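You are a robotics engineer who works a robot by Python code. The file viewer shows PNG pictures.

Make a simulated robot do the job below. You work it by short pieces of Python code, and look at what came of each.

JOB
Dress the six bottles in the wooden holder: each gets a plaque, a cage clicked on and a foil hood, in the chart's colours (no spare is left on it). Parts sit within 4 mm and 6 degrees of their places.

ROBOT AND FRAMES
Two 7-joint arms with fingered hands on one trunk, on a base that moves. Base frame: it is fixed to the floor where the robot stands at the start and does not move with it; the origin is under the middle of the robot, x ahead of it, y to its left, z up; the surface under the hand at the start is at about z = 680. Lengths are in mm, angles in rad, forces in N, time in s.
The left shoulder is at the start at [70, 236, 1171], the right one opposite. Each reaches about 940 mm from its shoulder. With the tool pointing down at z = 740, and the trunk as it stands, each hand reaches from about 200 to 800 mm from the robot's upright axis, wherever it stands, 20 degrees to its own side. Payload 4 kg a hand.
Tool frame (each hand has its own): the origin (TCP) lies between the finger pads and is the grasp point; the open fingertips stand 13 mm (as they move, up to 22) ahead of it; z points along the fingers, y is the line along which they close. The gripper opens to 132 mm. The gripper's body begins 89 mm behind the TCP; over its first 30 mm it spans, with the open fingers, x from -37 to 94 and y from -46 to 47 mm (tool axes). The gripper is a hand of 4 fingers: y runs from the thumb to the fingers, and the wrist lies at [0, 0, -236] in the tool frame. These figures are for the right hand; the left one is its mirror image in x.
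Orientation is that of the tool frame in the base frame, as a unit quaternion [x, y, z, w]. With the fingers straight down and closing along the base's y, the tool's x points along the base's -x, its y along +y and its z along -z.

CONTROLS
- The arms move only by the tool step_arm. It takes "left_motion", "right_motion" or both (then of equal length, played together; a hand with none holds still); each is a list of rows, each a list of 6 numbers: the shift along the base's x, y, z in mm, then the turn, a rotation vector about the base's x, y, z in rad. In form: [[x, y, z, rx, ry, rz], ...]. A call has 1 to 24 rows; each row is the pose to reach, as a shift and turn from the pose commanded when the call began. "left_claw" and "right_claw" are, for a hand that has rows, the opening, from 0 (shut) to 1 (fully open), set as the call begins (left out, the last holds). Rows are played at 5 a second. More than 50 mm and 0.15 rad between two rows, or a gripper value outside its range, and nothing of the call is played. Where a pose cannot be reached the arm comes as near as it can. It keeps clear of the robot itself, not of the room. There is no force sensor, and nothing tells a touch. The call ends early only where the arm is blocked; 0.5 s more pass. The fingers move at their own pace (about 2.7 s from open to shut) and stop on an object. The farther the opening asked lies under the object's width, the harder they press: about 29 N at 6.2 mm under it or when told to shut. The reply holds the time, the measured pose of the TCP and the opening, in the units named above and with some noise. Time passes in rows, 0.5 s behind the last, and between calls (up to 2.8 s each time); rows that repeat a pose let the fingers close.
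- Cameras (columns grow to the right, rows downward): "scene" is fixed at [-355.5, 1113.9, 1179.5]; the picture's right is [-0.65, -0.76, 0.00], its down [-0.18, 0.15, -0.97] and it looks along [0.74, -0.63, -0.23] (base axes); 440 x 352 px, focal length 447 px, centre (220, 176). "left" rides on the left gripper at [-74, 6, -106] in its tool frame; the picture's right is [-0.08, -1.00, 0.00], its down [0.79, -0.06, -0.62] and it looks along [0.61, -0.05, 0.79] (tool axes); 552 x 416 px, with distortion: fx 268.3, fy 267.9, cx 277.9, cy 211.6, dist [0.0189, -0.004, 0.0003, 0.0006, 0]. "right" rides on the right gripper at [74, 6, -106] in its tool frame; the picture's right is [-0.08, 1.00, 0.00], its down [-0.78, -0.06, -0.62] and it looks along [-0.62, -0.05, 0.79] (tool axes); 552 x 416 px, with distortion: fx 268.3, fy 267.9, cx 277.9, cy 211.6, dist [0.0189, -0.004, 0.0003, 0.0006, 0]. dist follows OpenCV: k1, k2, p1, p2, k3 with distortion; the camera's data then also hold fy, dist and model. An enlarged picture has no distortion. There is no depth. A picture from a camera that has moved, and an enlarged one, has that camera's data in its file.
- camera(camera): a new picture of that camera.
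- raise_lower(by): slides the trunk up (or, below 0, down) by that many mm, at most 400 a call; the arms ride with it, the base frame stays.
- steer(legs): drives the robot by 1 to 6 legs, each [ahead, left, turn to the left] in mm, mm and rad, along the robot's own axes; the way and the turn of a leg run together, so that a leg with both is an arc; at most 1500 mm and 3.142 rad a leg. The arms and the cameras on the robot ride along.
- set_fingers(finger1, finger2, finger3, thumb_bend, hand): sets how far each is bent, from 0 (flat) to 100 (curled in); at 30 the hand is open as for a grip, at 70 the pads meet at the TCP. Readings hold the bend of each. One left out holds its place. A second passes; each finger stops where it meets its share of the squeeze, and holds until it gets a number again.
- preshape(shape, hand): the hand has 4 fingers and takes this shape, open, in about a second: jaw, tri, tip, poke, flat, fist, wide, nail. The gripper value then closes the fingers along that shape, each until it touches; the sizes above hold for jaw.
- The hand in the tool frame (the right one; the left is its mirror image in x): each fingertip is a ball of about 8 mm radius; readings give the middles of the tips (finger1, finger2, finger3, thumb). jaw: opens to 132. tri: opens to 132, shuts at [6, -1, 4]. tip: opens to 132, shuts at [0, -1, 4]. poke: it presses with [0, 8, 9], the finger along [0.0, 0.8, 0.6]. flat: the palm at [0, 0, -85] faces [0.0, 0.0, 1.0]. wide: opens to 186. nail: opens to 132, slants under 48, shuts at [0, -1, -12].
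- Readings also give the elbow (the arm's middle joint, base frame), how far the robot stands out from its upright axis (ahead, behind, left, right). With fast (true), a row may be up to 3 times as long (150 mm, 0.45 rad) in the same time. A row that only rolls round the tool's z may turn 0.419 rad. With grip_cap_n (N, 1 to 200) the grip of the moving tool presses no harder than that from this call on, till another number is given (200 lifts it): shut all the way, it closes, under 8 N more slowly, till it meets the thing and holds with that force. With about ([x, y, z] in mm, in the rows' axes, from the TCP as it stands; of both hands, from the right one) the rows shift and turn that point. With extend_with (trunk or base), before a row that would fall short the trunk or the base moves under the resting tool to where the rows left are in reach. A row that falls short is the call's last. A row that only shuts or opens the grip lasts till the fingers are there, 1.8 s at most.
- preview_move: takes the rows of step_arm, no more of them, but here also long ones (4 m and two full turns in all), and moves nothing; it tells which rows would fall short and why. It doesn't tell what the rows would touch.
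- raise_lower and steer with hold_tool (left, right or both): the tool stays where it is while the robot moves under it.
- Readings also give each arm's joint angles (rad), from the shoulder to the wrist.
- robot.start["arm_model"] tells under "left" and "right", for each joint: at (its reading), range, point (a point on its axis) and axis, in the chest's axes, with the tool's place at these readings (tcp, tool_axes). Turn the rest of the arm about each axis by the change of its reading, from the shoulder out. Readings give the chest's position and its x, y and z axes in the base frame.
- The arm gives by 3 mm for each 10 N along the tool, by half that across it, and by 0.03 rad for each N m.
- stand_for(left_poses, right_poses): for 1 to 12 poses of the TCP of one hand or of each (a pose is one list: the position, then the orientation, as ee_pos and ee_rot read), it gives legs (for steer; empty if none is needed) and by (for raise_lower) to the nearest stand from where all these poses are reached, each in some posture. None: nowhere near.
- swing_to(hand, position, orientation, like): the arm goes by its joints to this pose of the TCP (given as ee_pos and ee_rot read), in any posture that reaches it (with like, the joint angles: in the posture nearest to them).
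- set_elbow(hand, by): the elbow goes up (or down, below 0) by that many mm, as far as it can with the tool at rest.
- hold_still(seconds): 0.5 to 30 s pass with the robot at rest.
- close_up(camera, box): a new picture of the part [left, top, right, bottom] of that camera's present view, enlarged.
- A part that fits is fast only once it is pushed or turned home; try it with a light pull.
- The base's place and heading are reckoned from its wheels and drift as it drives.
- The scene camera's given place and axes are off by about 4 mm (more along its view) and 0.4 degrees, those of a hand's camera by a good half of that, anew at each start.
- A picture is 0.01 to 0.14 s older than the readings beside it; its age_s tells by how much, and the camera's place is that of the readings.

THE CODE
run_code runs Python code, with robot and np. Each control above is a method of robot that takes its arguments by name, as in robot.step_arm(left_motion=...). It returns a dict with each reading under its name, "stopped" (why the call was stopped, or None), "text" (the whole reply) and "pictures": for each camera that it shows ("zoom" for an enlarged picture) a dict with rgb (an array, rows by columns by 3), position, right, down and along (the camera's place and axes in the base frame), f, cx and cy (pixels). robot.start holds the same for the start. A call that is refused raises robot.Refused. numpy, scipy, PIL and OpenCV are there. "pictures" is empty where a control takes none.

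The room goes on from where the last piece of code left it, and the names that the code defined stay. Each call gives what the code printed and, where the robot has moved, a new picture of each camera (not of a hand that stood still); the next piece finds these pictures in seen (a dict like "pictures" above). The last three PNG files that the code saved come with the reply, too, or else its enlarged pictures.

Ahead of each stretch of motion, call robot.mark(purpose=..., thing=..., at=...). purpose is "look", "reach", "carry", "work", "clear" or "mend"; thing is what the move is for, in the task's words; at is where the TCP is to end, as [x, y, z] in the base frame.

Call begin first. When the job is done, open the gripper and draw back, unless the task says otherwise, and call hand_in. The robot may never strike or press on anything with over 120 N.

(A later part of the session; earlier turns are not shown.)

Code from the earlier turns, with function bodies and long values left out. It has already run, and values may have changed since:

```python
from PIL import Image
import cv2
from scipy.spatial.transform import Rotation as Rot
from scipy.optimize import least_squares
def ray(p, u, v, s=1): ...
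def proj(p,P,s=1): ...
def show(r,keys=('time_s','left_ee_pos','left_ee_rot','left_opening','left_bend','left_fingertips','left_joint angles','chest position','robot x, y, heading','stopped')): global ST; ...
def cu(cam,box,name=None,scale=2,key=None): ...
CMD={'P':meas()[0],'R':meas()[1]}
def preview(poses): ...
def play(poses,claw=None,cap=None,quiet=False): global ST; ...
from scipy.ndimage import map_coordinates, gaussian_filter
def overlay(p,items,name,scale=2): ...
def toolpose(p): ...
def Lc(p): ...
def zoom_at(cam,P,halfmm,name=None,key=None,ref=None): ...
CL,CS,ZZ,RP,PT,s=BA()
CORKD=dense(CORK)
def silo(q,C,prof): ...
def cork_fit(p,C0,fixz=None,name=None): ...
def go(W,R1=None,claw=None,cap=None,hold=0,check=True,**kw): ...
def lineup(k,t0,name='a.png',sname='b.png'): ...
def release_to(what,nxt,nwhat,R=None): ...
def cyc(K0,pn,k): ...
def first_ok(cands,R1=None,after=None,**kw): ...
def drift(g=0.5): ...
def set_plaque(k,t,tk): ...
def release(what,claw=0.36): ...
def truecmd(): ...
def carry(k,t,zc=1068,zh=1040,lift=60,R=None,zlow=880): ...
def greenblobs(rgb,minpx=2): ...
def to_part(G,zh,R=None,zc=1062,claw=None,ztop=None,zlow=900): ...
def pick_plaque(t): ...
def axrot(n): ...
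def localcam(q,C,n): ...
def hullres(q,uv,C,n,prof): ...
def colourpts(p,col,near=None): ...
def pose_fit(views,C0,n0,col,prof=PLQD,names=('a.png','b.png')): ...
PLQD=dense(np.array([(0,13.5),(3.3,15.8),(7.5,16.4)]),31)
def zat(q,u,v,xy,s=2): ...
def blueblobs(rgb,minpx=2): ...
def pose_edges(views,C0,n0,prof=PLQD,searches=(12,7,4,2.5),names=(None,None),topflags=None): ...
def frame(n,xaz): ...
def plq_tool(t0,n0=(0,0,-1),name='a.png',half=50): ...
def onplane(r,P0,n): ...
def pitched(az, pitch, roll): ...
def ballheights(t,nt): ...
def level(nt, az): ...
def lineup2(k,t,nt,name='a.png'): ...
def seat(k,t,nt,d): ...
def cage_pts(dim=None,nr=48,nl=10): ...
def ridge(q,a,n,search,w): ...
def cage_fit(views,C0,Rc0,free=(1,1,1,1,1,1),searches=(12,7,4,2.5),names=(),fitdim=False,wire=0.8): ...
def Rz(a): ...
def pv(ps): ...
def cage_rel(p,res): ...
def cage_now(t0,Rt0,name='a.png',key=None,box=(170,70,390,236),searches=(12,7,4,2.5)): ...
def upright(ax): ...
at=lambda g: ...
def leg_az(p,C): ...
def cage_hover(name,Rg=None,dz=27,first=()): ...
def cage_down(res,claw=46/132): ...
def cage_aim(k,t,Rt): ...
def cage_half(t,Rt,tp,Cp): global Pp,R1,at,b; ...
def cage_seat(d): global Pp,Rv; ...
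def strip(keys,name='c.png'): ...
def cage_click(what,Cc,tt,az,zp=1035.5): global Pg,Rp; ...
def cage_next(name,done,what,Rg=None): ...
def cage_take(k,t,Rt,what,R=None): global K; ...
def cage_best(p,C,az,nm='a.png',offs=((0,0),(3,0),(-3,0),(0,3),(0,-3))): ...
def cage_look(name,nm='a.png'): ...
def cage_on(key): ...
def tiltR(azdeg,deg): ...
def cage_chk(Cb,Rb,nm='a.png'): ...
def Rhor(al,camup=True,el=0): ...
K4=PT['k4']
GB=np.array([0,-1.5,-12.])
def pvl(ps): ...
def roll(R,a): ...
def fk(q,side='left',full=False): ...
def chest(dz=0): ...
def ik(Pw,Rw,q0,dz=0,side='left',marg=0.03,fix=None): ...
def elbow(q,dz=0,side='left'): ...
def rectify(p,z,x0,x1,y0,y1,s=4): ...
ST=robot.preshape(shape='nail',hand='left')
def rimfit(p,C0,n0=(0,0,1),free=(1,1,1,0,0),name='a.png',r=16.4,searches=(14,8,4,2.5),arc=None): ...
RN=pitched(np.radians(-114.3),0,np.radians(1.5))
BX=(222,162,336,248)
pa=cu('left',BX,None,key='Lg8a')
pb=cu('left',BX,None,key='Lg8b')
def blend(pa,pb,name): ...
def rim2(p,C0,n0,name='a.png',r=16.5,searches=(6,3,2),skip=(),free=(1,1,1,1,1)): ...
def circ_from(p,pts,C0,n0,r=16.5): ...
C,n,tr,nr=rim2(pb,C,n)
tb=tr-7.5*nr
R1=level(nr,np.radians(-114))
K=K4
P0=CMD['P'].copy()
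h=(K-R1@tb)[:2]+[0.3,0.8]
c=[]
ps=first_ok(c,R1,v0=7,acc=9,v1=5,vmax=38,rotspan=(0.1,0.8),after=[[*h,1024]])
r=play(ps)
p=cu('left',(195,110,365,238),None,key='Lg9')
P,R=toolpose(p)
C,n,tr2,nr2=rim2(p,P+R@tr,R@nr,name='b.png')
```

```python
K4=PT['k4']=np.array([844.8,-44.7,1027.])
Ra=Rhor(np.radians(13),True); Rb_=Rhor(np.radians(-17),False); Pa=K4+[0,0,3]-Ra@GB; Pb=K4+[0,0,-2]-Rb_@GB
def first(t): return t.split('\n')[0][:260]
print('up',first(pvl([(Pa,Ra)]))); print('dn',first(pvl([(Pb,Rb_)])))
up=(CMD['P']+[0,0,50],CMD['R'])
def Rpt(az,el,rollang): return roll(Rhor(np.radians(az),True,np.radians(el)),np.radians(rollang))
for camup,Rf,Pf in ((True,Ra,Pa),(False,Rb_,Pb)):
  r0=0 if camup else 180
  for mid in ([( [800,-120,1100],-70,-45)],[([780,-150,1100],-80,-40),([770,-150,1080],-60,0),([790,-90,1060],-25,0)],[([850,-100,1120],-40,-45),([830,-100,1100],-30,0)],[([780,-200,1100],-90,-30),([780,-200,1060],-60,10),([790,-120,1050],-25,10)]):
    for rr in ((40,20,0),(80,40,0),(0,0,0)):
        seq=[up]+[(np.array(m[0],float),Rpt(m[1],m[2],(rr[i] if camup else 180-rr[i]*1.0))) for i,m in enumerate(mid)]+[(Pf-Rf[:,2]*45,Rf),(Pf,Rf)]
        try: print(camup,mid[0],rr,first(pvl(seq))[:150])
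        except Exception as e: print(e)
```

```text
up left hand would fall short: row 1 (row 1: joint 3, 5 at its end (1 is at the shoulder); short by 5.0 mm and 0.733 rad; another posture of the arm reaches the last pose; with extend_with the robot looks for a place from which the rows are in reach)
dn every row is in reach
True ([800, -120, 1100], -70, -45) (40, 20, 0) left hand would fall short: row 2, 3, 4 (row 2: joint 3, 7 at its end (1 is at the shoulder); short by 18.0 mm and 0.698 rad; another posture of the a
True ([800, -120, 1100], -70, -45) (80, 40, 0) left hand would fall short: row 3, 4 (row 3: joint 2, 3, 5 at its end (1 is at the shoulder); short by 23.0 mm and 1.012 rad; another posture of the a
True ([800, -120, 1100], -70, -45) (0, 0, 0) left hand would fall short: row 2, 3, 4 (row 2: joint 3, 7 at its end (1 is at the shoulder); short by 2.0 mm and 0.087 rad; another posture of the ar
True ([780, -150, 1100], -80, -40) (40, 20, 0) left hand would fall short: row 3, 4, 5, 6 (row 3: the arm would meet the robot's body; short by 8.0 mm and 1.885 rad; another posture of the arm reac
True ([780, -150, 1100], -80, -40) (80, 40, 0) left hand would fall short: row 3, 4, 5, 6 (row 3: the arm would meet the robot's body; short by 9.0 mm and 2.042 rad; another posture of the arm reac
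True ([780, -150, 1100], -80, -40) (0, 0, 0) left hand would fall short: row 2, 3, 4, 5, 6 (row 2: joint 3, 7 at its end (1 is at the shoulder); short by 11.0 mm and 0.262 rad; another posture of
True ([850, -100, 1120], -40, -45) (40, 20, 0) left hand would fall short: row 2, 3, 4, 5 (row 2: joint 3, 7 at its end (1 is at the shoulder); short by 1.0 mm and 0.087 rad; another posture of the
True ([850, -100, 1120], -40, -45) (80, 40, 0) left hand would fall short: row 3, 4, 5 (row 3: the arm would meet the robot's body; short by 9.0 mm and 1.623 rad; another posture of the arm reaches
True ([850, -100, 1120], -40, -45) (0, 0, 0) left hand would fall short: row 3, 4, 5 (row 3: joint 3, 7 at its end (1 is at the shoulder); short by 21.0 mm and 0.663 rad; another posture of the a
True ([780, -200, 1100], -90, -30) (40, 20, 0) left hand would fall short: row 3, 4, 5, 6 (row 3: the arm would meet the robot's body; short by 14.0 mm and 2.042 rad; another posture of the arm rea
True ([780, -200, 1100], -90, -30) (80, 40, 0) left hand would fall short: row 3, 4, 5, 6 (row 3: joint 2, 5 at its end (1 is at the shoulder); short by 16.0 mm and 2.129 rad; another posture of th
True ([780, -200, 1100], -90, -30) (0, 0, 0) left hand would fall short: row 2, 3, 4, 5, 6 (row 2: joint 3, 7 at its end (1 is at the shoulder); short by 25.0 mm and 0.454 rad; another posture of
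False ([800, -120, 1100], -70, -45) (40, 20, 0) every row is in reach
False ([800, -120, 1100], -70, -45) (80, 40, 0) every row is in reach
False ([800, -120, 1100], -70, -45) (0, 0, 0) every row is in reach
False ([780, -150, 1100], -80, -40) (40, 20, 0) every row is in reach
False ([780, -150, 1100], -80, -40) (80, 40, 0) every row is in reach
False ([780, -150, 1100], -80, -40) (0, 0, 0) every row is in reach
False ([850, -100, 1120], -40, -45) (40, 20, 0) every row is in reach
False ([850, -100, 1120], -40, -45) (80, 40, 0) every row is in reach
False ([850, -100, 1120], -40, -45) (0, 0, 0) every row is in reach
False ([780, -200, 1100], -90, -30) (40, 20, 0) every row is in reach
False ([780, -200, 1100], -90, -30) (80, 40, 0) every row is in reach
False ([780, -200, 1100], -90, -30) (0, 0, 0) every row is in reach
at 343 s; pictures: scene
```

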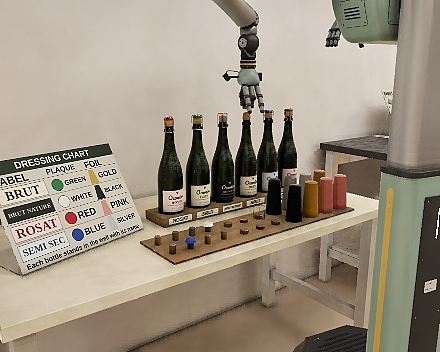

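```python
Rb_=Rhor(np.radians(-17),False); Pb=K4+[0,0,3]-Rb_@GB
pre=[up,(np.array([800,-110,1100.]),Rpt(-55,-45,140)),(Pb-Rb_[:,2]*45+[0,0,10],Rb_),(Pb,Rb_),(Pb+[0,0,12],Rb_)]
for al in (13,10,5,0):
  Ra=Rhor(np.radians(al),True); Pa=K4+[0,0,-2]-Ra@GB
  for sg in (1,-1):
    for back in (20,50):
      seq=pre+[(Pb+[-back,0,45],Rb_)]+[(Pb+[-back,0,50],Rpt(-17+(al+17)*f,0,180+sg*180*f)) for f in (0.33,0.66,1)]+[(Pa+[0,0,30],Ra),(Pa,Ra)]
      print(al,sg,back,first(pvl(seq))[:200])
print(Rpt(0,0,90)[:,1],Rpt(0,0,270)[:,1])
```

```text
13 1 20 left hand would fall short: row 8, 9, 10, 11 (row 8: joint 5, 7 at its end (1 is at the shoulder); short by 1.0 mm and 0.559 rad; another posture of the arm reaches the last pose; with extend_with the
13 1 50 left hand would fall short: row 8, 9, 10, 11 (row 8: joint 5, 7 at its end (1 is at the shoulder); short by 2.0 mm and 0.611 rad; another posture of the arm reaches the last pose; with extend_with the
13 -1 20 left hand would fall short: row 8, 9, 10, 11 (row 8: joint 3, 5 at its end (1 is at the shoulder); short by 1.0 mm and 1.187 rad; another posture of the arm reaches the last pose; with extend_with the
13 -1 50 left hand would fall short: row 8, 9, 10, 11 (row 8: the arm would meet the robot's body; short by 1.0 mm and 1.239 rad; another posture of the arm reaches the last pose; with extend_with the robot lo
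10 1 20 left hand would fall short: row 8, 9, 10, 11 (row 8: joint 5, 7 at its end (1 is at the shoulder); short by 1.0 mm and 0.541 rad; another posture of the arm reaches the last pose; with extend_with the
10 1 50 left hand would fall short: row 8, 9, 10, 11 (row 8: joint 5, 7 at its end (1 is at the shoulder); short by 3.0 mm and 0.576 rad; another posture of the arm reaches the last pose; with extend_with the
10 -1 20 left hand would fall short: row 8, 9, 10, 11 (row 8: joint 3, 5 at its end (1 is at the shoulder); short by 2.0 mm and 1.204 rad; another posture of the arm reaches the last pose; with extend_with the
10 -1 50 left hand would fall short: row 8, 9, 10, 11 (row 8: joint 2, 3, 5 at its end (1 is at the shoulder); short by 1.0 mm and 1.239 rad; another posture of the arm reaches the last pose; with extend_with 
5 1 20 left hand would fall short: row 8, 9, 10, 11 (row 8: joint 5, 7 at its end (1 is at the shoulder); short by 1.0 mm and 0.489 rad; another posture of the arm reaches the last pose; with extend_with the
5 1 50 left hand would fall short: row 8, 9, 10, 11 (row 8: joint 5, 7 at its end (1 is at the shoulder); short by 1.0 mm and 0.559 rad; another posture of the arm reaches the last pose; with extend_with the
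5 -1 20 left hand would fall short: row 8, 9, 10, 11 (row 8: joint 3, 5 at its end (1 is at the shoulder); short by 1.0 mm and 1.257 rad; another posture of the arm reaches the last pose; with extend_with the
5 -1 50 left hand would fall short: row 8, 9, 10, 11 (row 8: joint 2, 3, 5 at its end (1 is at the shoulder); short by 0.0 mm and 1.274 rad; another posture of the arm reaches the last pose; with extend_with 
0 1 20 left hand would fall short: row 8, 9, 10, 11 (row 8: joint 5, 7 at its end (1 is at the shoulder); short by 2.0 mm and 0.419 rad; another posture of the arm reaches the last pose; with extend_with the
0 1 50 left hand would fall short: row 8, 9, 10, 11 (row 8: joint 5, 7 at its end (1 is at the shoulder); short by 2.0 mm and 0.506 rad; another posture of the arm reaches the last pose; with extend_with the
0 -1 20 left hand would fall short: row 8, 9, 10, 11 (row 8: joint 3, 5 at its end (1 is at the shoulder); short by 2.0 mm and 1.309 rad; another posture of the arm reaches the last pose; with extend_with the
0 -1 50 left hand would fall short: row 8, 9, 10, 11 (row 8: joint 2, 3, 5 at its end (1 is at the shoulder); short by 1.0 mm and 1.309 rad; another posture of the arm reaches the last pose; with extend_with 
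[0. 0. 1.] [ 0. -0. -1.]
at 343 s; pictures: scene
```

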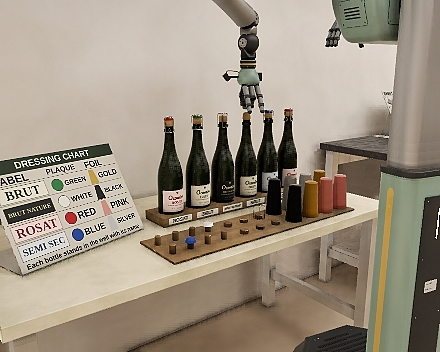

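```python
qn=np.array(ST['left_joint angles']); c0,Rc0=chest()
def world(q): P,R=fk(q); return c0+Rc0@P,Rc0@R
HP=np.array([[23,103,-2],[-23,103,-2],[0,30,0],[0,-32,0],[0,-75,-45],[-94,0,-106],[-94,30,-120],[40,45,-100],[40,-45,-100],[0,0,-236.]])
def sweep(qa,qb,n=11):
    for f in np.linspace(0,1,n):
        q=qa+(qb-qa)*f; P,R=world(q); X=P+HP@R.T; print('  %.1f'%f,np.round(P),'dir',np.round(R[:,2],2),'low',np.round(X[np.argmin(X[:,2])]),'elbow',np.round(elbow(q)))
qs,e=ik(np.array([835,-45,1100.]),CMD['R'],qn); print(qs,e)
Rb_=Rhor(np.radians(-17),False); Ra=Rhor(np.radians(13),True); Pb=K4+[0,0,3]-Rb_@GB; Pa=K4+[0,0,-2]-Ra@GB
for j3 in (-0.8,):
    qg,e=ik(Pb-Rb_[:,2]*40+[0,0,65],Rb_,np.array([0,0.4,j3,1.8,0.8,0,-1.2]),fix=(2,j3)); print(qg,e); sweep(qs,qg)
    q=qg
    for P_,R_ in [(Pb-Rb_[:,2]*40,Rb_),(Pb,Rb_),(Pb+[-20,0,50],Rb_)]+[(Pb+[-30,0,55],Rpt(-17+30*f,0,180-180*f)) for f in (.25,.5,.75,1)]+[(Pa+[0,0,30],Ra),(Pa,Ra),(Pa-Ra[:,2]*40,Ra)]:
        q,e=ik(P_,R_,q); print(np.round(q,2),'%.3f'%e,np.round(elbow(q)))
```

```text
[ 1.73  0.63 -1.88  1.81 -1.32  0.05 -0.57] 7.927902763095455e-07
[-0.26  0.61 -0.8   2.09  0.88 -0.09 -1.36] 2.8598588809092584e-06
  0.0 [ 835.  -45. 1100.] dir [ 0.02 -0.01 -1.  ] low [ 750.   18. 1099.] elbow [ 746.  222. 1478.]
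  0.1 [ 780. -136. 1060.] dir [-0.09 -0.28 -0.96] low [ 702.  -65. 1050.] elbow [ 748.  220. 1422.]
  0.2 [ 726. -216. 1052.] dir [-0.19 -0.52 -0.83] low [ 650. -147. 1028.] elbow [ 740.  221. 1367.]
  0.3 [ 687. -282. 1068.] dir [-0.23 -0.73 -0.64] low [ 607. -222. 1033.] elbow [ 722.  225. 1314.]
  0.4 [ 670. -326. 1100.] dir [-0.19 -0.89 -0.42] low [ 583. -285. 1057.] elbow [ 694.  231. 1265.]
  0.5 [ 678. -345. 1135.] dir [-0.07 -0.98 -0.2 ] low [ 680. -208. 1062.] elbow [ 658.  240. 1223.]
  0.6 [ 708. -337. 1161.] dir [ 0.13 -0.99 -0.02] low [ 679. -218. 1065.] elbow [ 615.  251. 1188.]
  0.7 [ 749. -300. 1170.] dir [ 0.38 -0.92  0.09] low [ 688. -205. 1063.] elbow [ 566.  264. 1162.]
  0.8 [ 790. -235. 1158.] dir [ 0.62 -0.77  0.12] low [ 700. -168. 1050.] elbow [ 514.  277. 1147.]
  0.9 [ 816. -146. 1131.] dir [ 0.83 -0.56  0.08] low [ 705. -109. 1028.] elbow [ 459.  292. 1142.]
  1.0 [ 818.  -38. 1095.] dir [ 0.96 -0.29  0.  ] low [ 694.  -32. 1001.] elbow [ 405.  307. 1148.]
[-0.25  0.54 -0.81  1.88  0.87  0.05 -1.26] 0.000 [ 400.  288. 1137.]
[-0.16  0.51 -0.79  1.81  0.81  0.   -1.23] 0.000 [ 424.  272. 1128.]
[-0.21  0.56 -0.8   2.01  0.85 -0.08 -1.34] 0.000 [ 414.  290. 1138.]
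[-0.29  0.38 -0.72  2.02  0.87 -0.05 -0.72] 0.000 [ 372.  242. 1118.]
[-0.33  0.18 -0.64  1.98  0.87  0.02 -0.07] 0.000 [ 339.  184. 1107.]
[-0.37 -0.02 -0.56  1.94  0.85  0.12  0.6 ] 0.000 [ 313.  120. 1108.]
[-0.39 -0.23 -0.47  1.88  0.8   0.24  1.29] 0.000 [ 295.   54. 1121.]
[-0.31 -0.22 -0.39  1.75  0.78  0.24  1.37] 0.000 [ 322.   53. 1112.]
[-0.29 -0.22 -0.36  1.65  0.77  0.3   1.44] 0.000 [ 327.   51. 1111.]
[-0.38 -0.24 -0.42  1.69  0.79  0.36  1.43] 0.000 [ 298.   52. 1120.]
at 343 s; pictures: none, as the robot has not moved
```

```python
GJ=np.array([0,-1.5,4.5])
for al in (-8,-12,-16,-20):
  for r0,sg in ((180,-1),(180,1),(0,1),(0,-1)):
    Rs=Rpt(al,0,r0); Re=Rpt(al,0,r0+sg*180); Ps=K4+[0,0,4]-Rs@GJ; Pe=K4+[0,0,-2]-Re@GJ; zf=Rs[:,2]
    seq=[up,(np.array([800,-90,1100.]),Rpt(-50,-45,140 if r0==180 else 80)),(Ps-zf*45+[0,0,10],Rs),(Ps,Rs),(Ps+[0,0,12],Rs),(Ps-zf*40+[0,0,30],Rs)]+[(Ps-zf*45+[0,0,30],Rpt(al,0,r0+sg*180*f)) for f in (0.33,0.66,1)]+[(Pe+[0,0,20],Re),(Pe,Re),(Pe-zf*45,Re)]
    print(al,r0,sg,first(pvl(seq))[:130])
```

```text
-8 180 -1 left hand would fall short: row 8, 9, 10, 11, 12 (row 8: joint 3, 5 at its end (1 is at the shoulder); short by 1.0 mm and 1.484 r
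-8 180 1 left hand would fall short: row 8, 9, 10, 11, 12 (row 8: joint 5, 7 at its end (1 is at the shoulder); short by 3.0 mm and 0.419 r
-8 0 1 left hand would fall short: row 3, 4, 5, 6, 7, 8 (row 3: joint 3, 5 at its end (1 is at the shoulder); short by 23.0 mm and 1.222 
-8 0 -1 left hand would fall short: row 3, 4, 5, 6, 7, 8, 9, 10, 11, 12 (row 3: joint 3, 5 at its end (1 is at the shoulder); short by 23.
-12 180 -1 left hand would fall short: row 8, 9, 10, 11, 12 (row 8: joint 3, 5 at its end (1 is at the shoulder); short by 2.0 mm and 1.518 r
-12 180 1 left hand would fall short: row 8, 9, 10, 11, 12 (row 8: joint 5, 7 at its end (1 is at the shoulder); short by 2.0 mm and 0.349 r
-12 0 1 left hand would fall short: row 3, 4, 5, 6, 7, 8 (row 3: joint 3, 5 at its end (1 is at the shoulder); short by 24.0 mm and 1.274 
-12 0 -1 left hand would fall short: row 3, 4, 5, 6, 7, 8, 9, 10, 11, 12 (row 3: joint 3, 5 at its end (1 is at the shoulder); short by 24.
-16 180 -1 left hand would fall short: row 8, 9, 10, 11, 12 (row 8: joint 3, 5 at its end (1 is at the shoulder); short by 1.0 mm and 1.606 r
-16 180 1 left hand would fall short: row 8, 9, 10, 11, 12 (row 8: joint 5, 7 at its end (1 is at the shoulder); short by 1.0 mm and 0.262 r
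-16 0 1 left hand would fall short: row 3, 4, 5, 6, 7, 8 (row 3: joint 3, 5 at its end (1 is at the shoulder); short by 26.0 mm and 1.344 
-16 0 -1 left hand would fall short: row 3, 4, 5, 6, 7, 8, 9, 10, 11, 12 (row 3: joint 3, 5 at its end (1 is at the shoulder); short by 26.
-20 180 -1 left hand would fall short: row 8, 9, 10, 11, 12 (row 8: joint 3, 5 at its end (1 is at the shoulder); short by 1.0 mm and 1.676 r
-20 180 1 left hand would fall short: row 8, 9, 10, 11, 12 (row 8: joint 5, 7 at its end (1 is at the shoulder); short by 3.0 mm and 0.157 r
-20 0 1 left hand would fall short: row 3, 4, 5, 6, 7, 8 (row 3: joint 3, 5 at its end (1 is at the shoulder); short by 27.0 mm and 1.414 
-20 0 -1 left hand would fall short: row 3, 4, 5, 6, 7, 8, 9, 10, 11, 12 (row 3: joint 3, 5 at its end (1 is at the shoulder); short by 27.
at 343 s; pictures: scene
```

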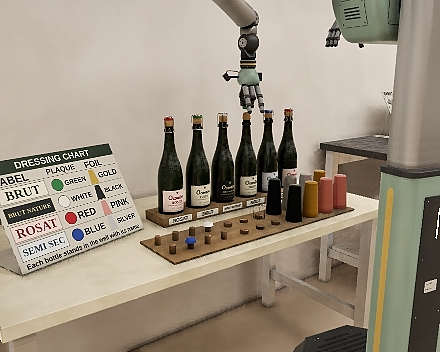

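```python
def rows(poses):
    out=[]; prev=np.zeros(3)
    for P,R in poses:
        v=Rot.from_matrix(R@CMD['R'].T).as_rotvec(); a=np.linalg.norm(v)
        if a>1e-6:
            w=v-2*np.pi*v/a
            if np.linalg.norm(w-prev)<np.linalg.norm(v-prev): v=w
        prev=v; out.append([float(x) for x in np.r_[P-CMD['P'],v]])
    return out
for al,al2 in ((-5,-5),(-12,-12),(-17,-17),(-17,13)):
  for r0,sg in ((180,-1),(180,1)):
    Rs=Rpt(al,0,r0); Re=Rpt(al2,0,r0+sg*180); Ps=K4+[0,0,4]-Rs@GJ; Pe=K4+[0,0,-2]-Re@GJ; zf=Rs[:,2]
    seq=[up,(np.array([800,-90,1100.]),Rpt(-50,-45,140 if r0==180 else 80)),(Ps-zf*45+[0,0,10],Rs),(Ps,Rs),(Ps+[0,0,12],Rs),(Ps-zf*40+[0,0,30],Rs)]+[(Ps-zf*45+[0,0,30],Rpt(al+(al2-al)*f,0,r0+sg*180*f)) for f in np.arange(1,9)/8]+[(Pe+[0,0,20],Re),(Pe,Re),(Pe-zf*45,Re)]
    print(al,al2,r0,sg,first(pvl(seq))[:150])
```

```text
-5 -5 180 -1 every row is in reach
-5 -5 180 1 left hand would fall short: row 11, 12, 13, 14, 15, 16, 17 (row 11: joint 5, 7 at its end (1 is at the shoulder); short by 1.0 mm and 0.367 rad; anoth
-12 -12 180 -1 every row is in reach
-12 -12 180 1 left hand would fall short: row 11, 12, 13, 14, 15, 16, 17 (row 11: joint 5, 7 at its end (1 is at the shoulder); short by 2.0 mm and 0.209 rad; anoth
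-17 -17 180 -1 every row is in reach
-17 -17 180 1 left hand would fall short: row 11, 12, 13, 14, 15, 16, 17 (row 11: joint 5, 7 at its end (1 is at the shoulder); short by 2.0 mm and 0.105 rad; anoth
-17 13 180 -1 every row is in reach
-17 13 180 1 left hand would fall short: row 11, 12, 13, 14, 15, 16, 17 (row 11: joint 5, 7 at its end (1 is at the shoulder); short by 1.0 mm and 0.401 rad; anoth
at 343 s; pictures: scene
```

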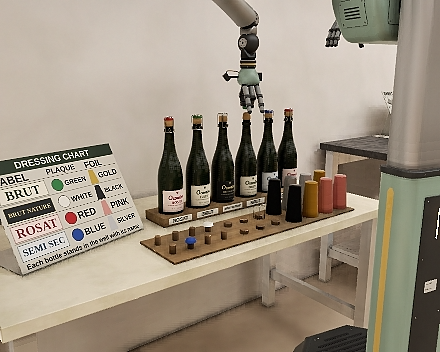

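```python
robot.mark(purpose='mend',thing='green plaque, rested upside down on the cork for a side regrasp',at=[844,-44,1026])
P0=CMD['P'].copy(); R0=CMD['R'].copy(); dv=R0@np.array([0.4,0.1,0])+[-0.3,-0.1,-11.7]
play([(P0+dv*f,R0) for f in (0.4,0.72,0.92,1)])
p=cu('left',(195,110,365,238),None,key='Lg10'); P,R=toolpose(p)
C,n,tr2,nr2=rim2(p,P+R@tr2,R@nr2,name='b.png')
Ck,tk=cork_fit(p,K4,fixz=1027,name='a.png'); print(P,CMD['P'])
s=zoom_at('scene',K4+[0,0,0],45,'c.png')
```

```text
t 343.9 n 4 pos [ 843.6  -45.7 1026. ] d [ 0.38 -1.58 -0.3 ] dang(mrad) [-1.47  2.96 -1.47] open 27.2 stop None
rim [ 845.86  -46.06 1034.47] n [-0.013, 0.009, 1.0] e 0.24 px, n 98 tool [-0.66 -2.06 -8.62] [0.003, -0.01, -1.0]
cork [ 846.21  -44.33 1027.  ] tool [-2.42 -1.48 -1.17] n 364 e 0.07
[ 843.89  -45.95 1025.81] [ 843.22  -44.12 1026.3 ]
at 344 s; pictures: scene, left, b.png, a.png, c.png
```

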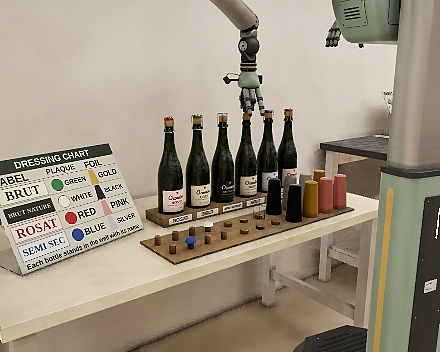

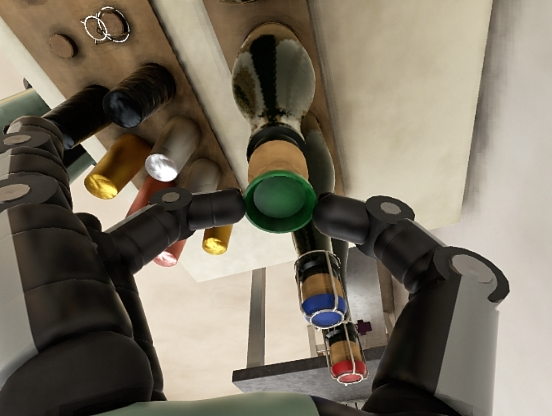

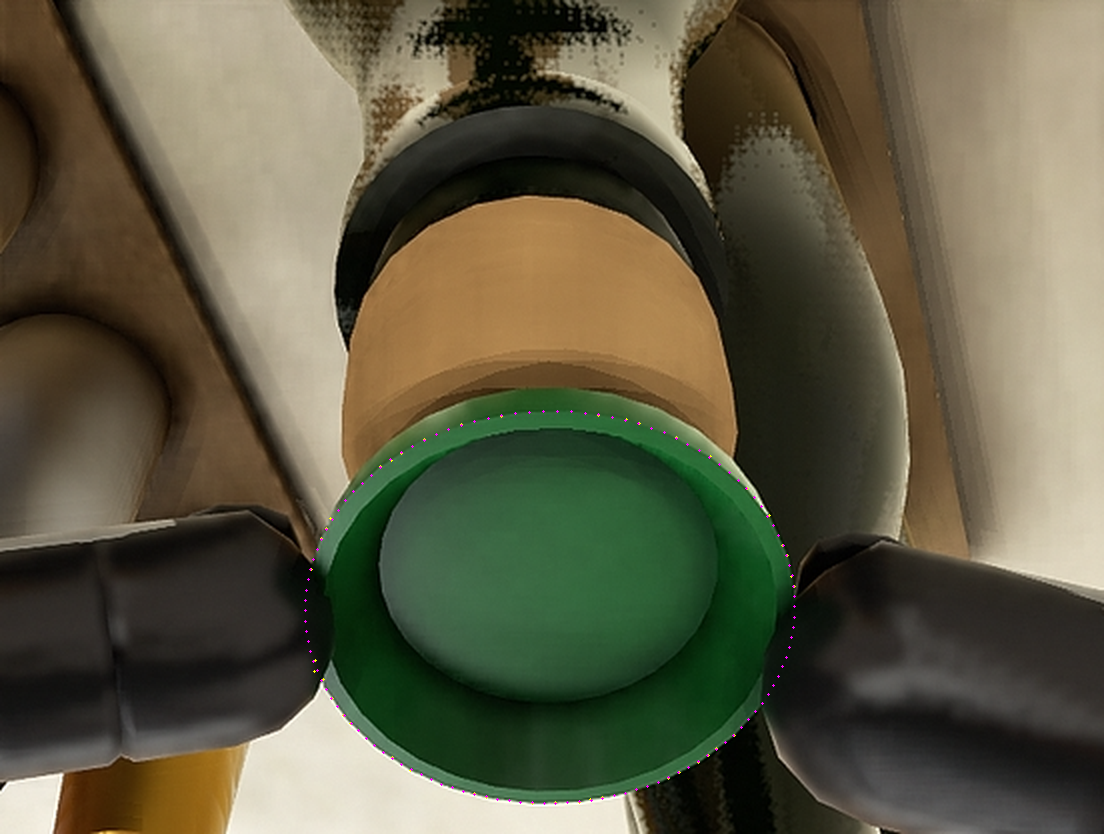

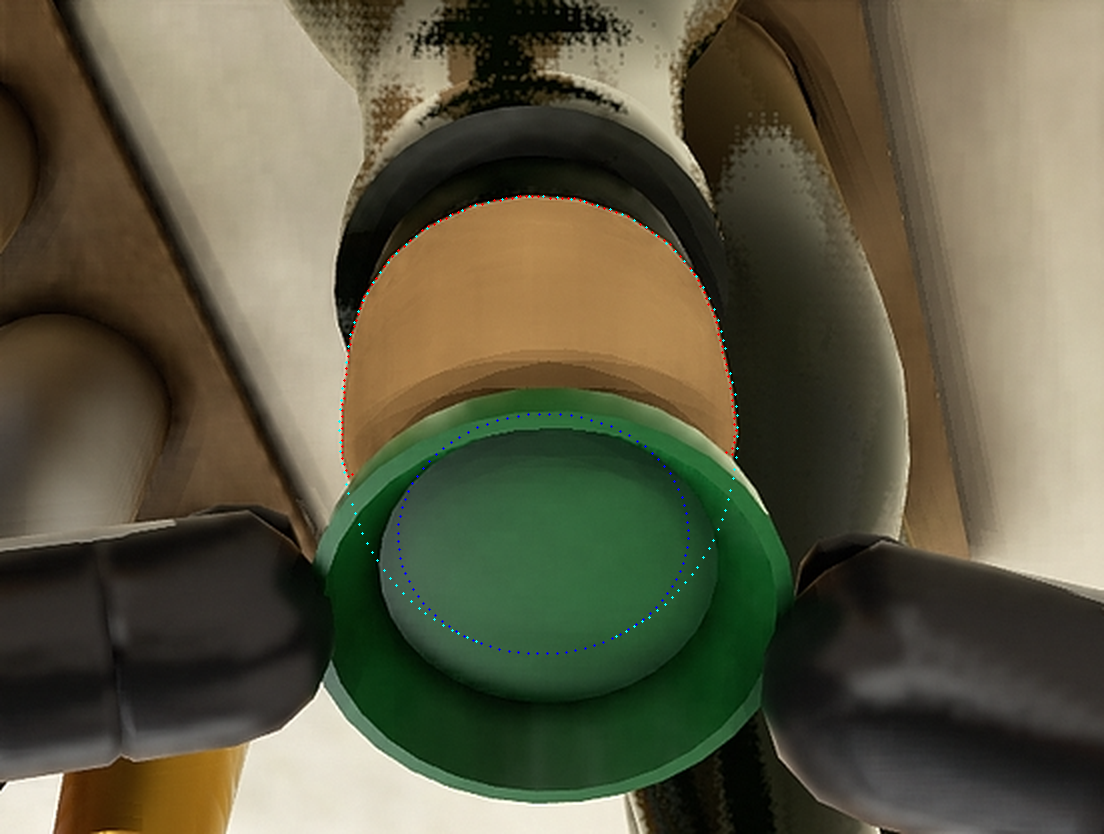

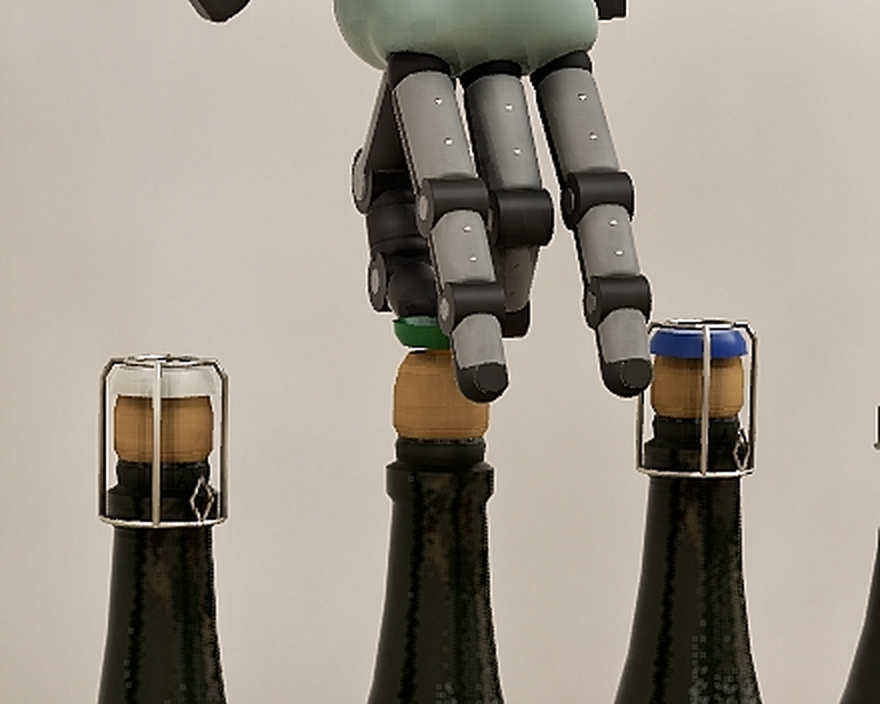

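```python
Pn=CMD['P']+CMD['R']@np.array([-0.9,0.3,0])+[0,0,-0.5]
play([(Pn,R0)])
play([(Pn,R0)],claw=44/132,cap=8)
p=cu('left',(195,110,365,238),None,key='Lg11'); P,R=toolpose(p)
C,n,tr2,nr2=rim2(p,P+R@tr2,[0,0,1],name='b.png',searches=(10,5,3,2))
Ck,tk=cork_fit(p,K4,fixz=1027,name=None); DOFF=(C-Ck)*[1,1,0]; print('plaque off the cork axis',DOFF,C[2]); show(ST,('left_fingertips',))
```

```text
t 344.4 n 1 pos [ 843.2  -43.1 1024.9] d [-0.11  0.07 -0.89] dang(mrad) [-1.47  2.96 -1.47] open 27.2 stop None
t 346.1 n 1 pos [ 843.3  -43.1 1024.9] d [-0.01  0.07 -0.89] dang(mrad) [-1.47  2.96 -1.47] open 42.8 stop None
rim [ 844.42  -44.23 1034.07] n [0.001, -0.003, 1.0] e 0.21 px, n 118 tool [-0.76 -1.9  -8.2 ] [0.009, -0.027, -1.0]
cork [ 844.53  -44.69 1027.  ] tool [-0.42 -2.01 -1.12] n 343 e 0.05
plaque off the cork axis [-0.11  0.47  0.  ] 1034.0693353717074
left_fingertips [[-23.2, 101.9, -11.6], [-0.1, 29.4, -10.1], [22.8, 97.7, -8.6], [0.6, -32.5, -13.4]]
at 346 s; pictures: scene, left, b.png
```

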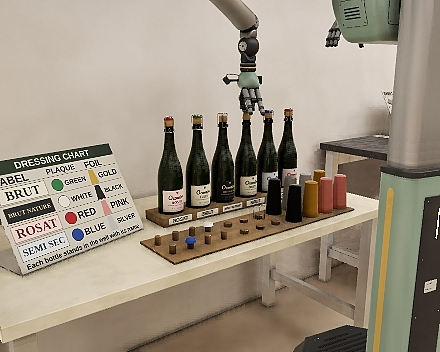

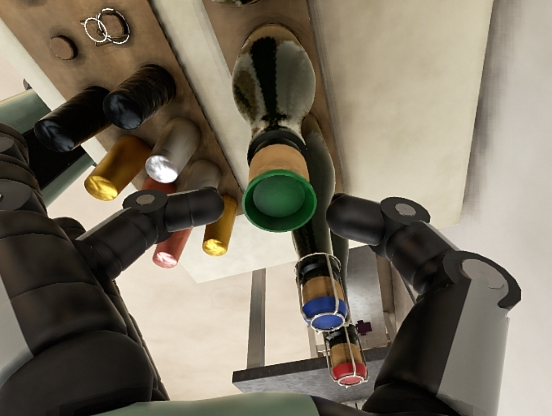

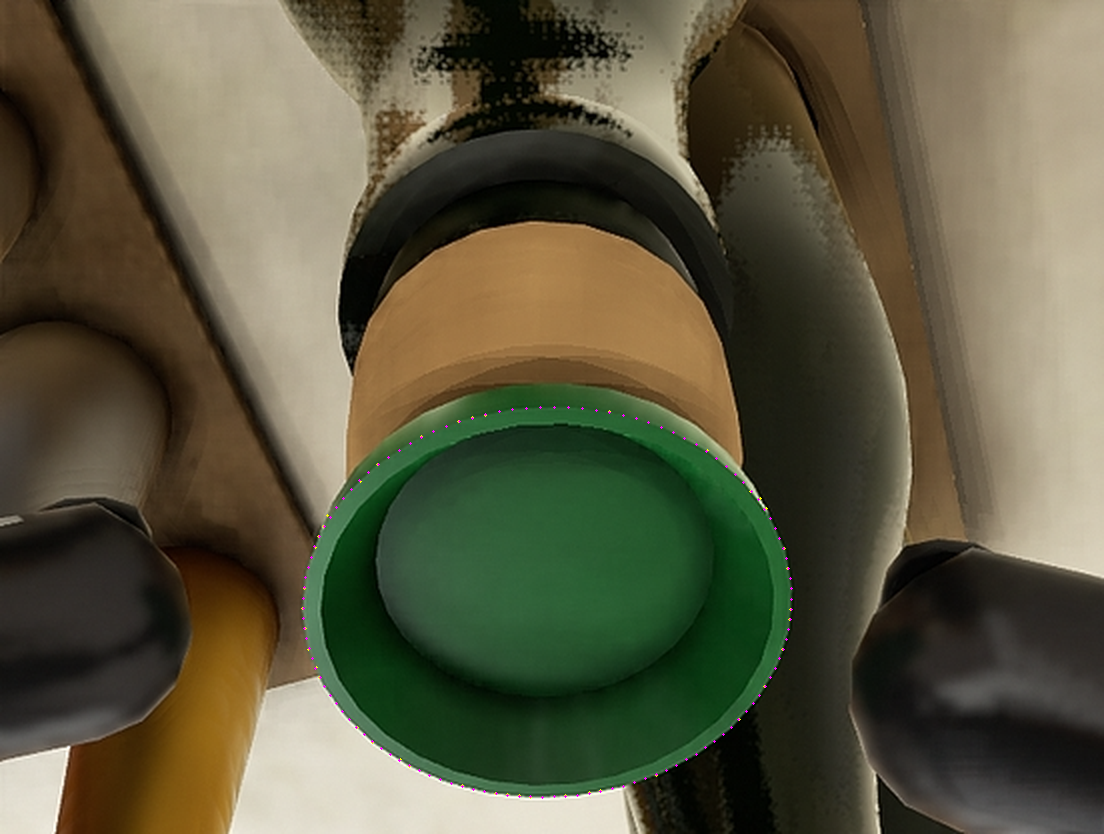

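```python
from scipy.spatial.transform import Slerp
from scipy.interpolate import CubicSpline, PchipInterpolator
from scipy.spatial.transform import RotationSpline
def keypath(keys,vmax=42,wmax=0.14,ease=(0.45,0.8)):
    """smooth rows through key poses, from the commanded pose"""
    Ks=[(CMD['P'].copy(),CMD['R'].copy())]+[(np.array(p_,float),R_) for p_,R_ in keys]
    d=[max(np.linalg.norm(b[0]-a[0])/vmax,Rot.from_matrix(b[1]@a[1].T).magnitude()/wmax) for a,b in zip(Ks,Ks[1:])]; s=np.r_[0,np.cumsum(d)]
    fp=PchipInterpolator(s,[k[0] for k in Ks]); fr=Slerp(s,Rot.from_matrix([k[1] for k in Ks]))
    u=np.linspace(0,s[-1],400); P=fp(u); Rr=fr(u); c=np.r_[0,np.cumsum(np.maximum(np.linalg.norm(np.diff(P,axis=0),axis=1)/vmax,(Rr[1:]*Rr[:-1].inv()).magnitude()/wmax))]
    n=max(int(np.ceil(c[-1]+2*(len(ease)-sum(ease)))),2*len(ease)); st=np.ones(n); st[:len(ease)]=ease; st[-len(ease):]=ease[::-1]
    uu=np.interp(np.cumsum(st)/st.sum()*c[-1],c,u); return [(fp(x),fr(min(x,s[-1])).as_matrix()) for x in uu]
def handpts(op=46):
    y=op/2+8; S=[]
    for x in (-23,0,23): S+=[(x,y,5,9),(x,y+18,-12,11),(x,y+30,-38,12),(x,45,-65,12),(x,35,-95,14)]
    S+=[(0,-y-2,4,10),(0,-y-20,-12,12),(0,-y-34,-40,14),(0,-45,-70,14),(0,-30,-95,16),(-74,6,-112,22),(-50,6,-112,15),(0,0,-115,45),(0,0,-170,40),(0,0,-236,50)]
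    return np.array(S,float)
def clearance(ps,op=46,skip=()):
    H=handpts(op); best=(1e9,)
    for i,(P,R) in enumerate(ps):
        X=P+H[:,:3]@R.T
        for k in ('k1','k2','k3','k4','k5','k6'):
            if k in skip: continue
            Kk=PT[k]; rad=np.interp(X[:,2],[700,840,900,950,975,1036],[45,45,32,21,20,20]); dr=np.linalg.norm(X[:,:2]-Kk[:2],axis=1)-rad; dz=X[:,2]-1036
            dd=np.where(dz>0,np.hypot(np.maximum(dr,0),dz),dr)-H[:,3]; j=np.argmin(dd)
            if dd[j]<best[0]: best=(round(float(dd[j]),1),i,k,H[j].tolist())
    return best
P0=CMD['P'].copy(); go([P0+[0,0,30],P0+[-10,0,58]],v0=8,v1=15,acc=10,vmax=25,rad=15)
ST=robot.preshape(shape='jaw',hand='left')
AL=-10; Rs=Rpt(AL,0,180); zf=Rs[:,2]; Gp=K4+[-0.2,0.3,4.0]; Ps=Gp-Rs@GJ
for mid in ([([800,-80,1095],Rpt(-50,-45,150)),([785,-50,1075],Rpt(-22,-10,175))],[([795,-60,1095],Rpt(-30,-40,160))]):
    ps=keypath(mid+[(Ps-zf*48+[0,0,6],Rs),(Ps-zf*30,Rs)]); print(len(ps),clearance(ps[:5],110),clearance(ps[5:],60),first(preview(ps)))
```

```text
t 347.4 n 4 pos [ 832.9  -45.  1083.2] d [-0.41 -1.83 -0.59] dang(mrad) [-0.38  1.29 -1.44] open 42.8 stop None
23 (48.4, 0, 'k4', [0.0, -65.0, 4.0, 10.0]) (19.5, 17, 'k4', [0.0, -40.0, 4.0, 10.0]) every row is in reach
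22 (47.8, 0, 'k4', [0.0, -65.0, 4.0, 10.0]) (19.5, 16, 'k4', [0.0, -40.0, 4.0, 10.0]) every row is in reach
at 348 s; pictures: scene, left
```

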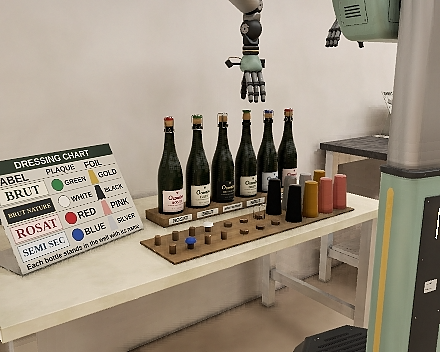

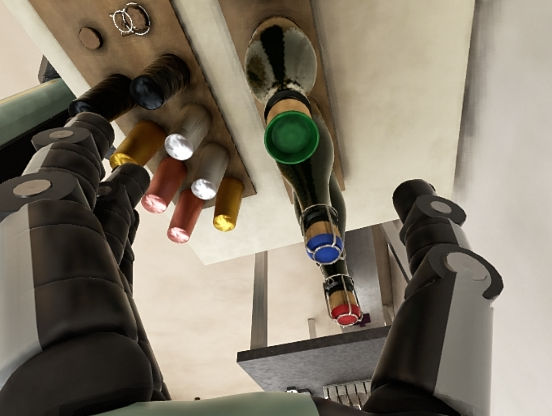

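```python
robot.mark(purpose='mend',thing='green plaque, side regrasp to turn it over',at=[float(x) for x in Ps])
ps=keypath([([795,-80,1100],Rpt(-50,-45,150)),([778,-50,1085],Rpt(-22,-10,175)),(Ps-zf*60+[0,0,12],Rs)])
print(len(ps),clearance(ps[:5],110),clearance(ps[5:],70)); t_=preview(ps); print(first(t_)); assert t_.startswith('every')
r=play(ps,claw=48/132,cap=200); show(r,('left_fingertips','left_joint angles','left_elbow','chest position'))
Re=Rpt(AL,0,0); Pe=K4+[0,0,-2]-Re@GJ
seq=[(Ps,Rs),(Ps+[0,0,12],Rs),(Ps-zf*40+[0,0,30],Rs)]+[(Ps-zf*45+[0,0,30],Rpt(AL,0,180-180*f)) for f in np.arange(1,9)/8]+[(Pe+[0,0,20],Re),(Pe,Re),(Pe-zf*45,Re)]
print(first(pvl(seq)))
```

```text
22 (48.7, 0, 'k4', [0.0, -65.0, 4.0, 10.0]) (37.0, 8, 'k4', [0.0, -45.0, 4.0, 10.0])
every row is in reach
t 353.3 n 22 pos [ 781.4  -36.6 1043.3] d [ 0.58 -1.92  0.3 ] dang(mrad) [-0.12 -1.41  1.79] open 47.7 stop None
left_fingertips [[-22.7, 32.3, 5.4], [0.6, 32.6, 4.7], [22.9, 31.5, 6.1], [-0.2, -34.5, 3.8]]
left_joint angles [0.077, 0.609, -1.421, 1.876, 1.475, -0.136, -1.269]
left_elbow [482.8, 279.7, 1143.2]
chest position [292.6, -92.9, 1444.1]
every row is in reach
at 353 s; pictures: scene, left
```

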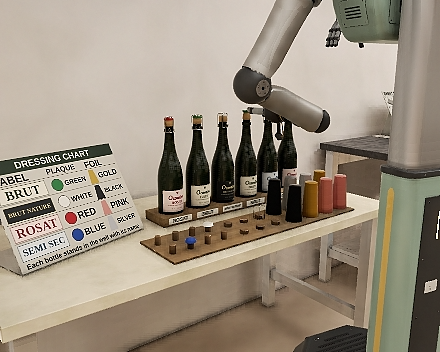

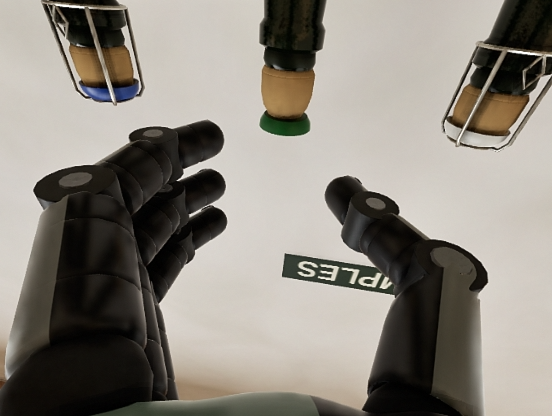

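```python
def both(key,name='a.png',half=40):
    p=zoom_at('left',K4+[0,0,-5],half,None,key); q=Lc(p)
    Ck,tk=cork_fit(p,K4,name=None)
    C,n,e=pose_edges([q],Ck+[0,0.4,0],[0,0,-1.],searches=(8,4,2.5))
    P,R=toolpose(p); print('plaque face',C,np.round(n,3),'e %.2f'%e,'tool',R.T@(C-P),'P',P,'cmd',CMD['P'])
    overlay(p,[(silo(q,Ck,CORKD),(0,255,255)),(silo(localcam(q,C,n),np.zeros(3),PLQD),(255,0,255))],name)
    return p,Ck,C,n
p,Ck,C,n=both('Lh1')
s=zoom_at('scene',K4+[0,0,0],45,'c.png')
```

```text
cork [ 846.55  -44.13 1027.88] tool [-16.61  -4.24  66.77] n 465 e 0.08
plaque face [ 847.71  -43.41 1028.72] [ 0.  0. -1.] e 0.02 tool [-15.78  -5.15  67.79] P [ 779.98  -36.83 1044.22] cmd [ 780.82  -34.68 1043.  ]
at 353 s; pictures: a.png, c.png
```

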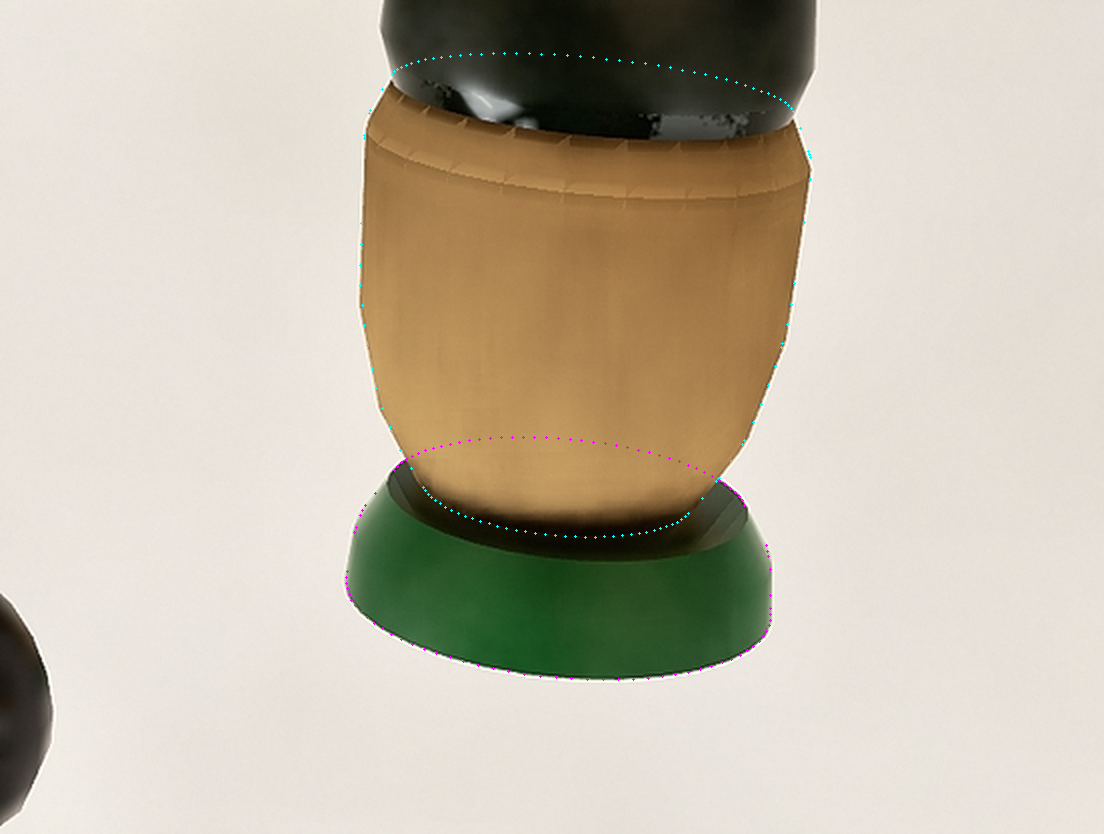

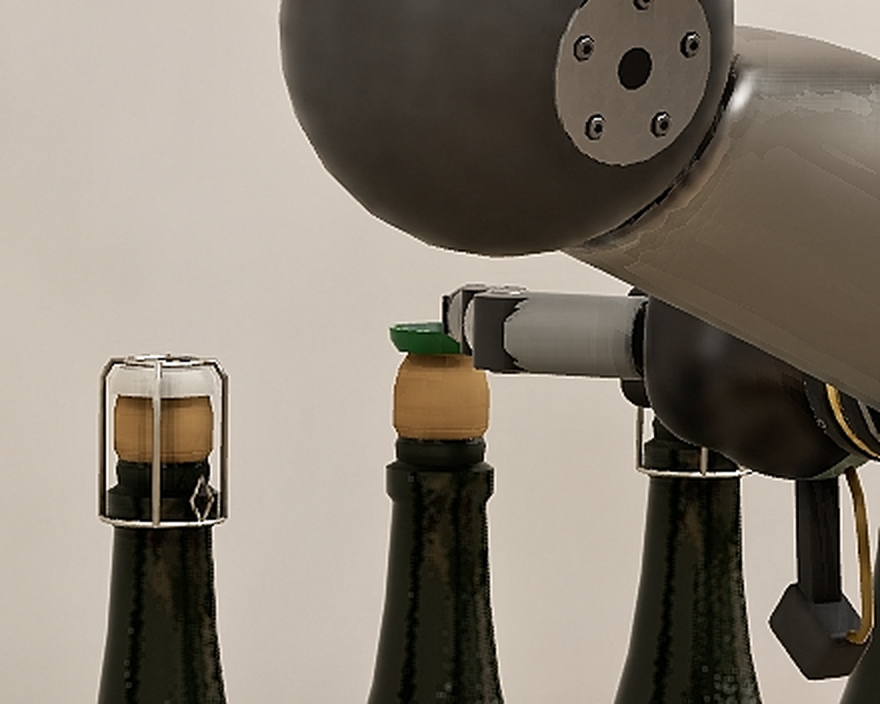

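```python
GH=np.array([-4.5,-1.4,4.5]); tpl=np.array([-16.1,-4.9,67.2])
P,R=toolpose(p); err=P-CMD['P']
Pt=CMD['P']+Rs@(tpl-GH)+0.6*err; print(Pt,Ps)
go([Pt-zf*25,Pt],Rs,v0=10,v1=3,acc=5,vmax=18,rad=15); show(ST,('left_fingertips','left_joint angles'))
p,Ck,C,n=both('Lh2'); s=zoom_at('scene',K4+[0,0,0],45,'c.png')
```

```text
[ 842.67  -43.41 1032.13] [ 839.91  -45.1  1031.  ]
t 354.8 n 6 pos [ 842.8  -44.3 1032.6] d [ 0.13 -0.89  0.47] dang(mrad) [-1.29  1.53  3.2 ] open 47.7 stop None
left_fingertips [[-22.7, 32.3, 5.4], [0.6, 32.6, 4.7], [22.9, 31.5, 6.1], [-0.2, -34.5, 3.8]]
left_joint angles [0.024, 0.548, -1.147, 1.77, 1.215, -0.127, -1.21]
cork [ 844.92  -44.13 1027.62] tool [-6.26 -1.38  4.11] n 392 e 0.13
plaque face [ 845.83  -43.33 1029.64] [ 0.  0. -1.] e 0.02 tool [-4.23 -2.32  4.87] P [ 840.64  -44.78 1033.88] cmd [ 842.67  -43.41 1032.13]
at 355 s; pictures: scene, left, a.png, c.png
```

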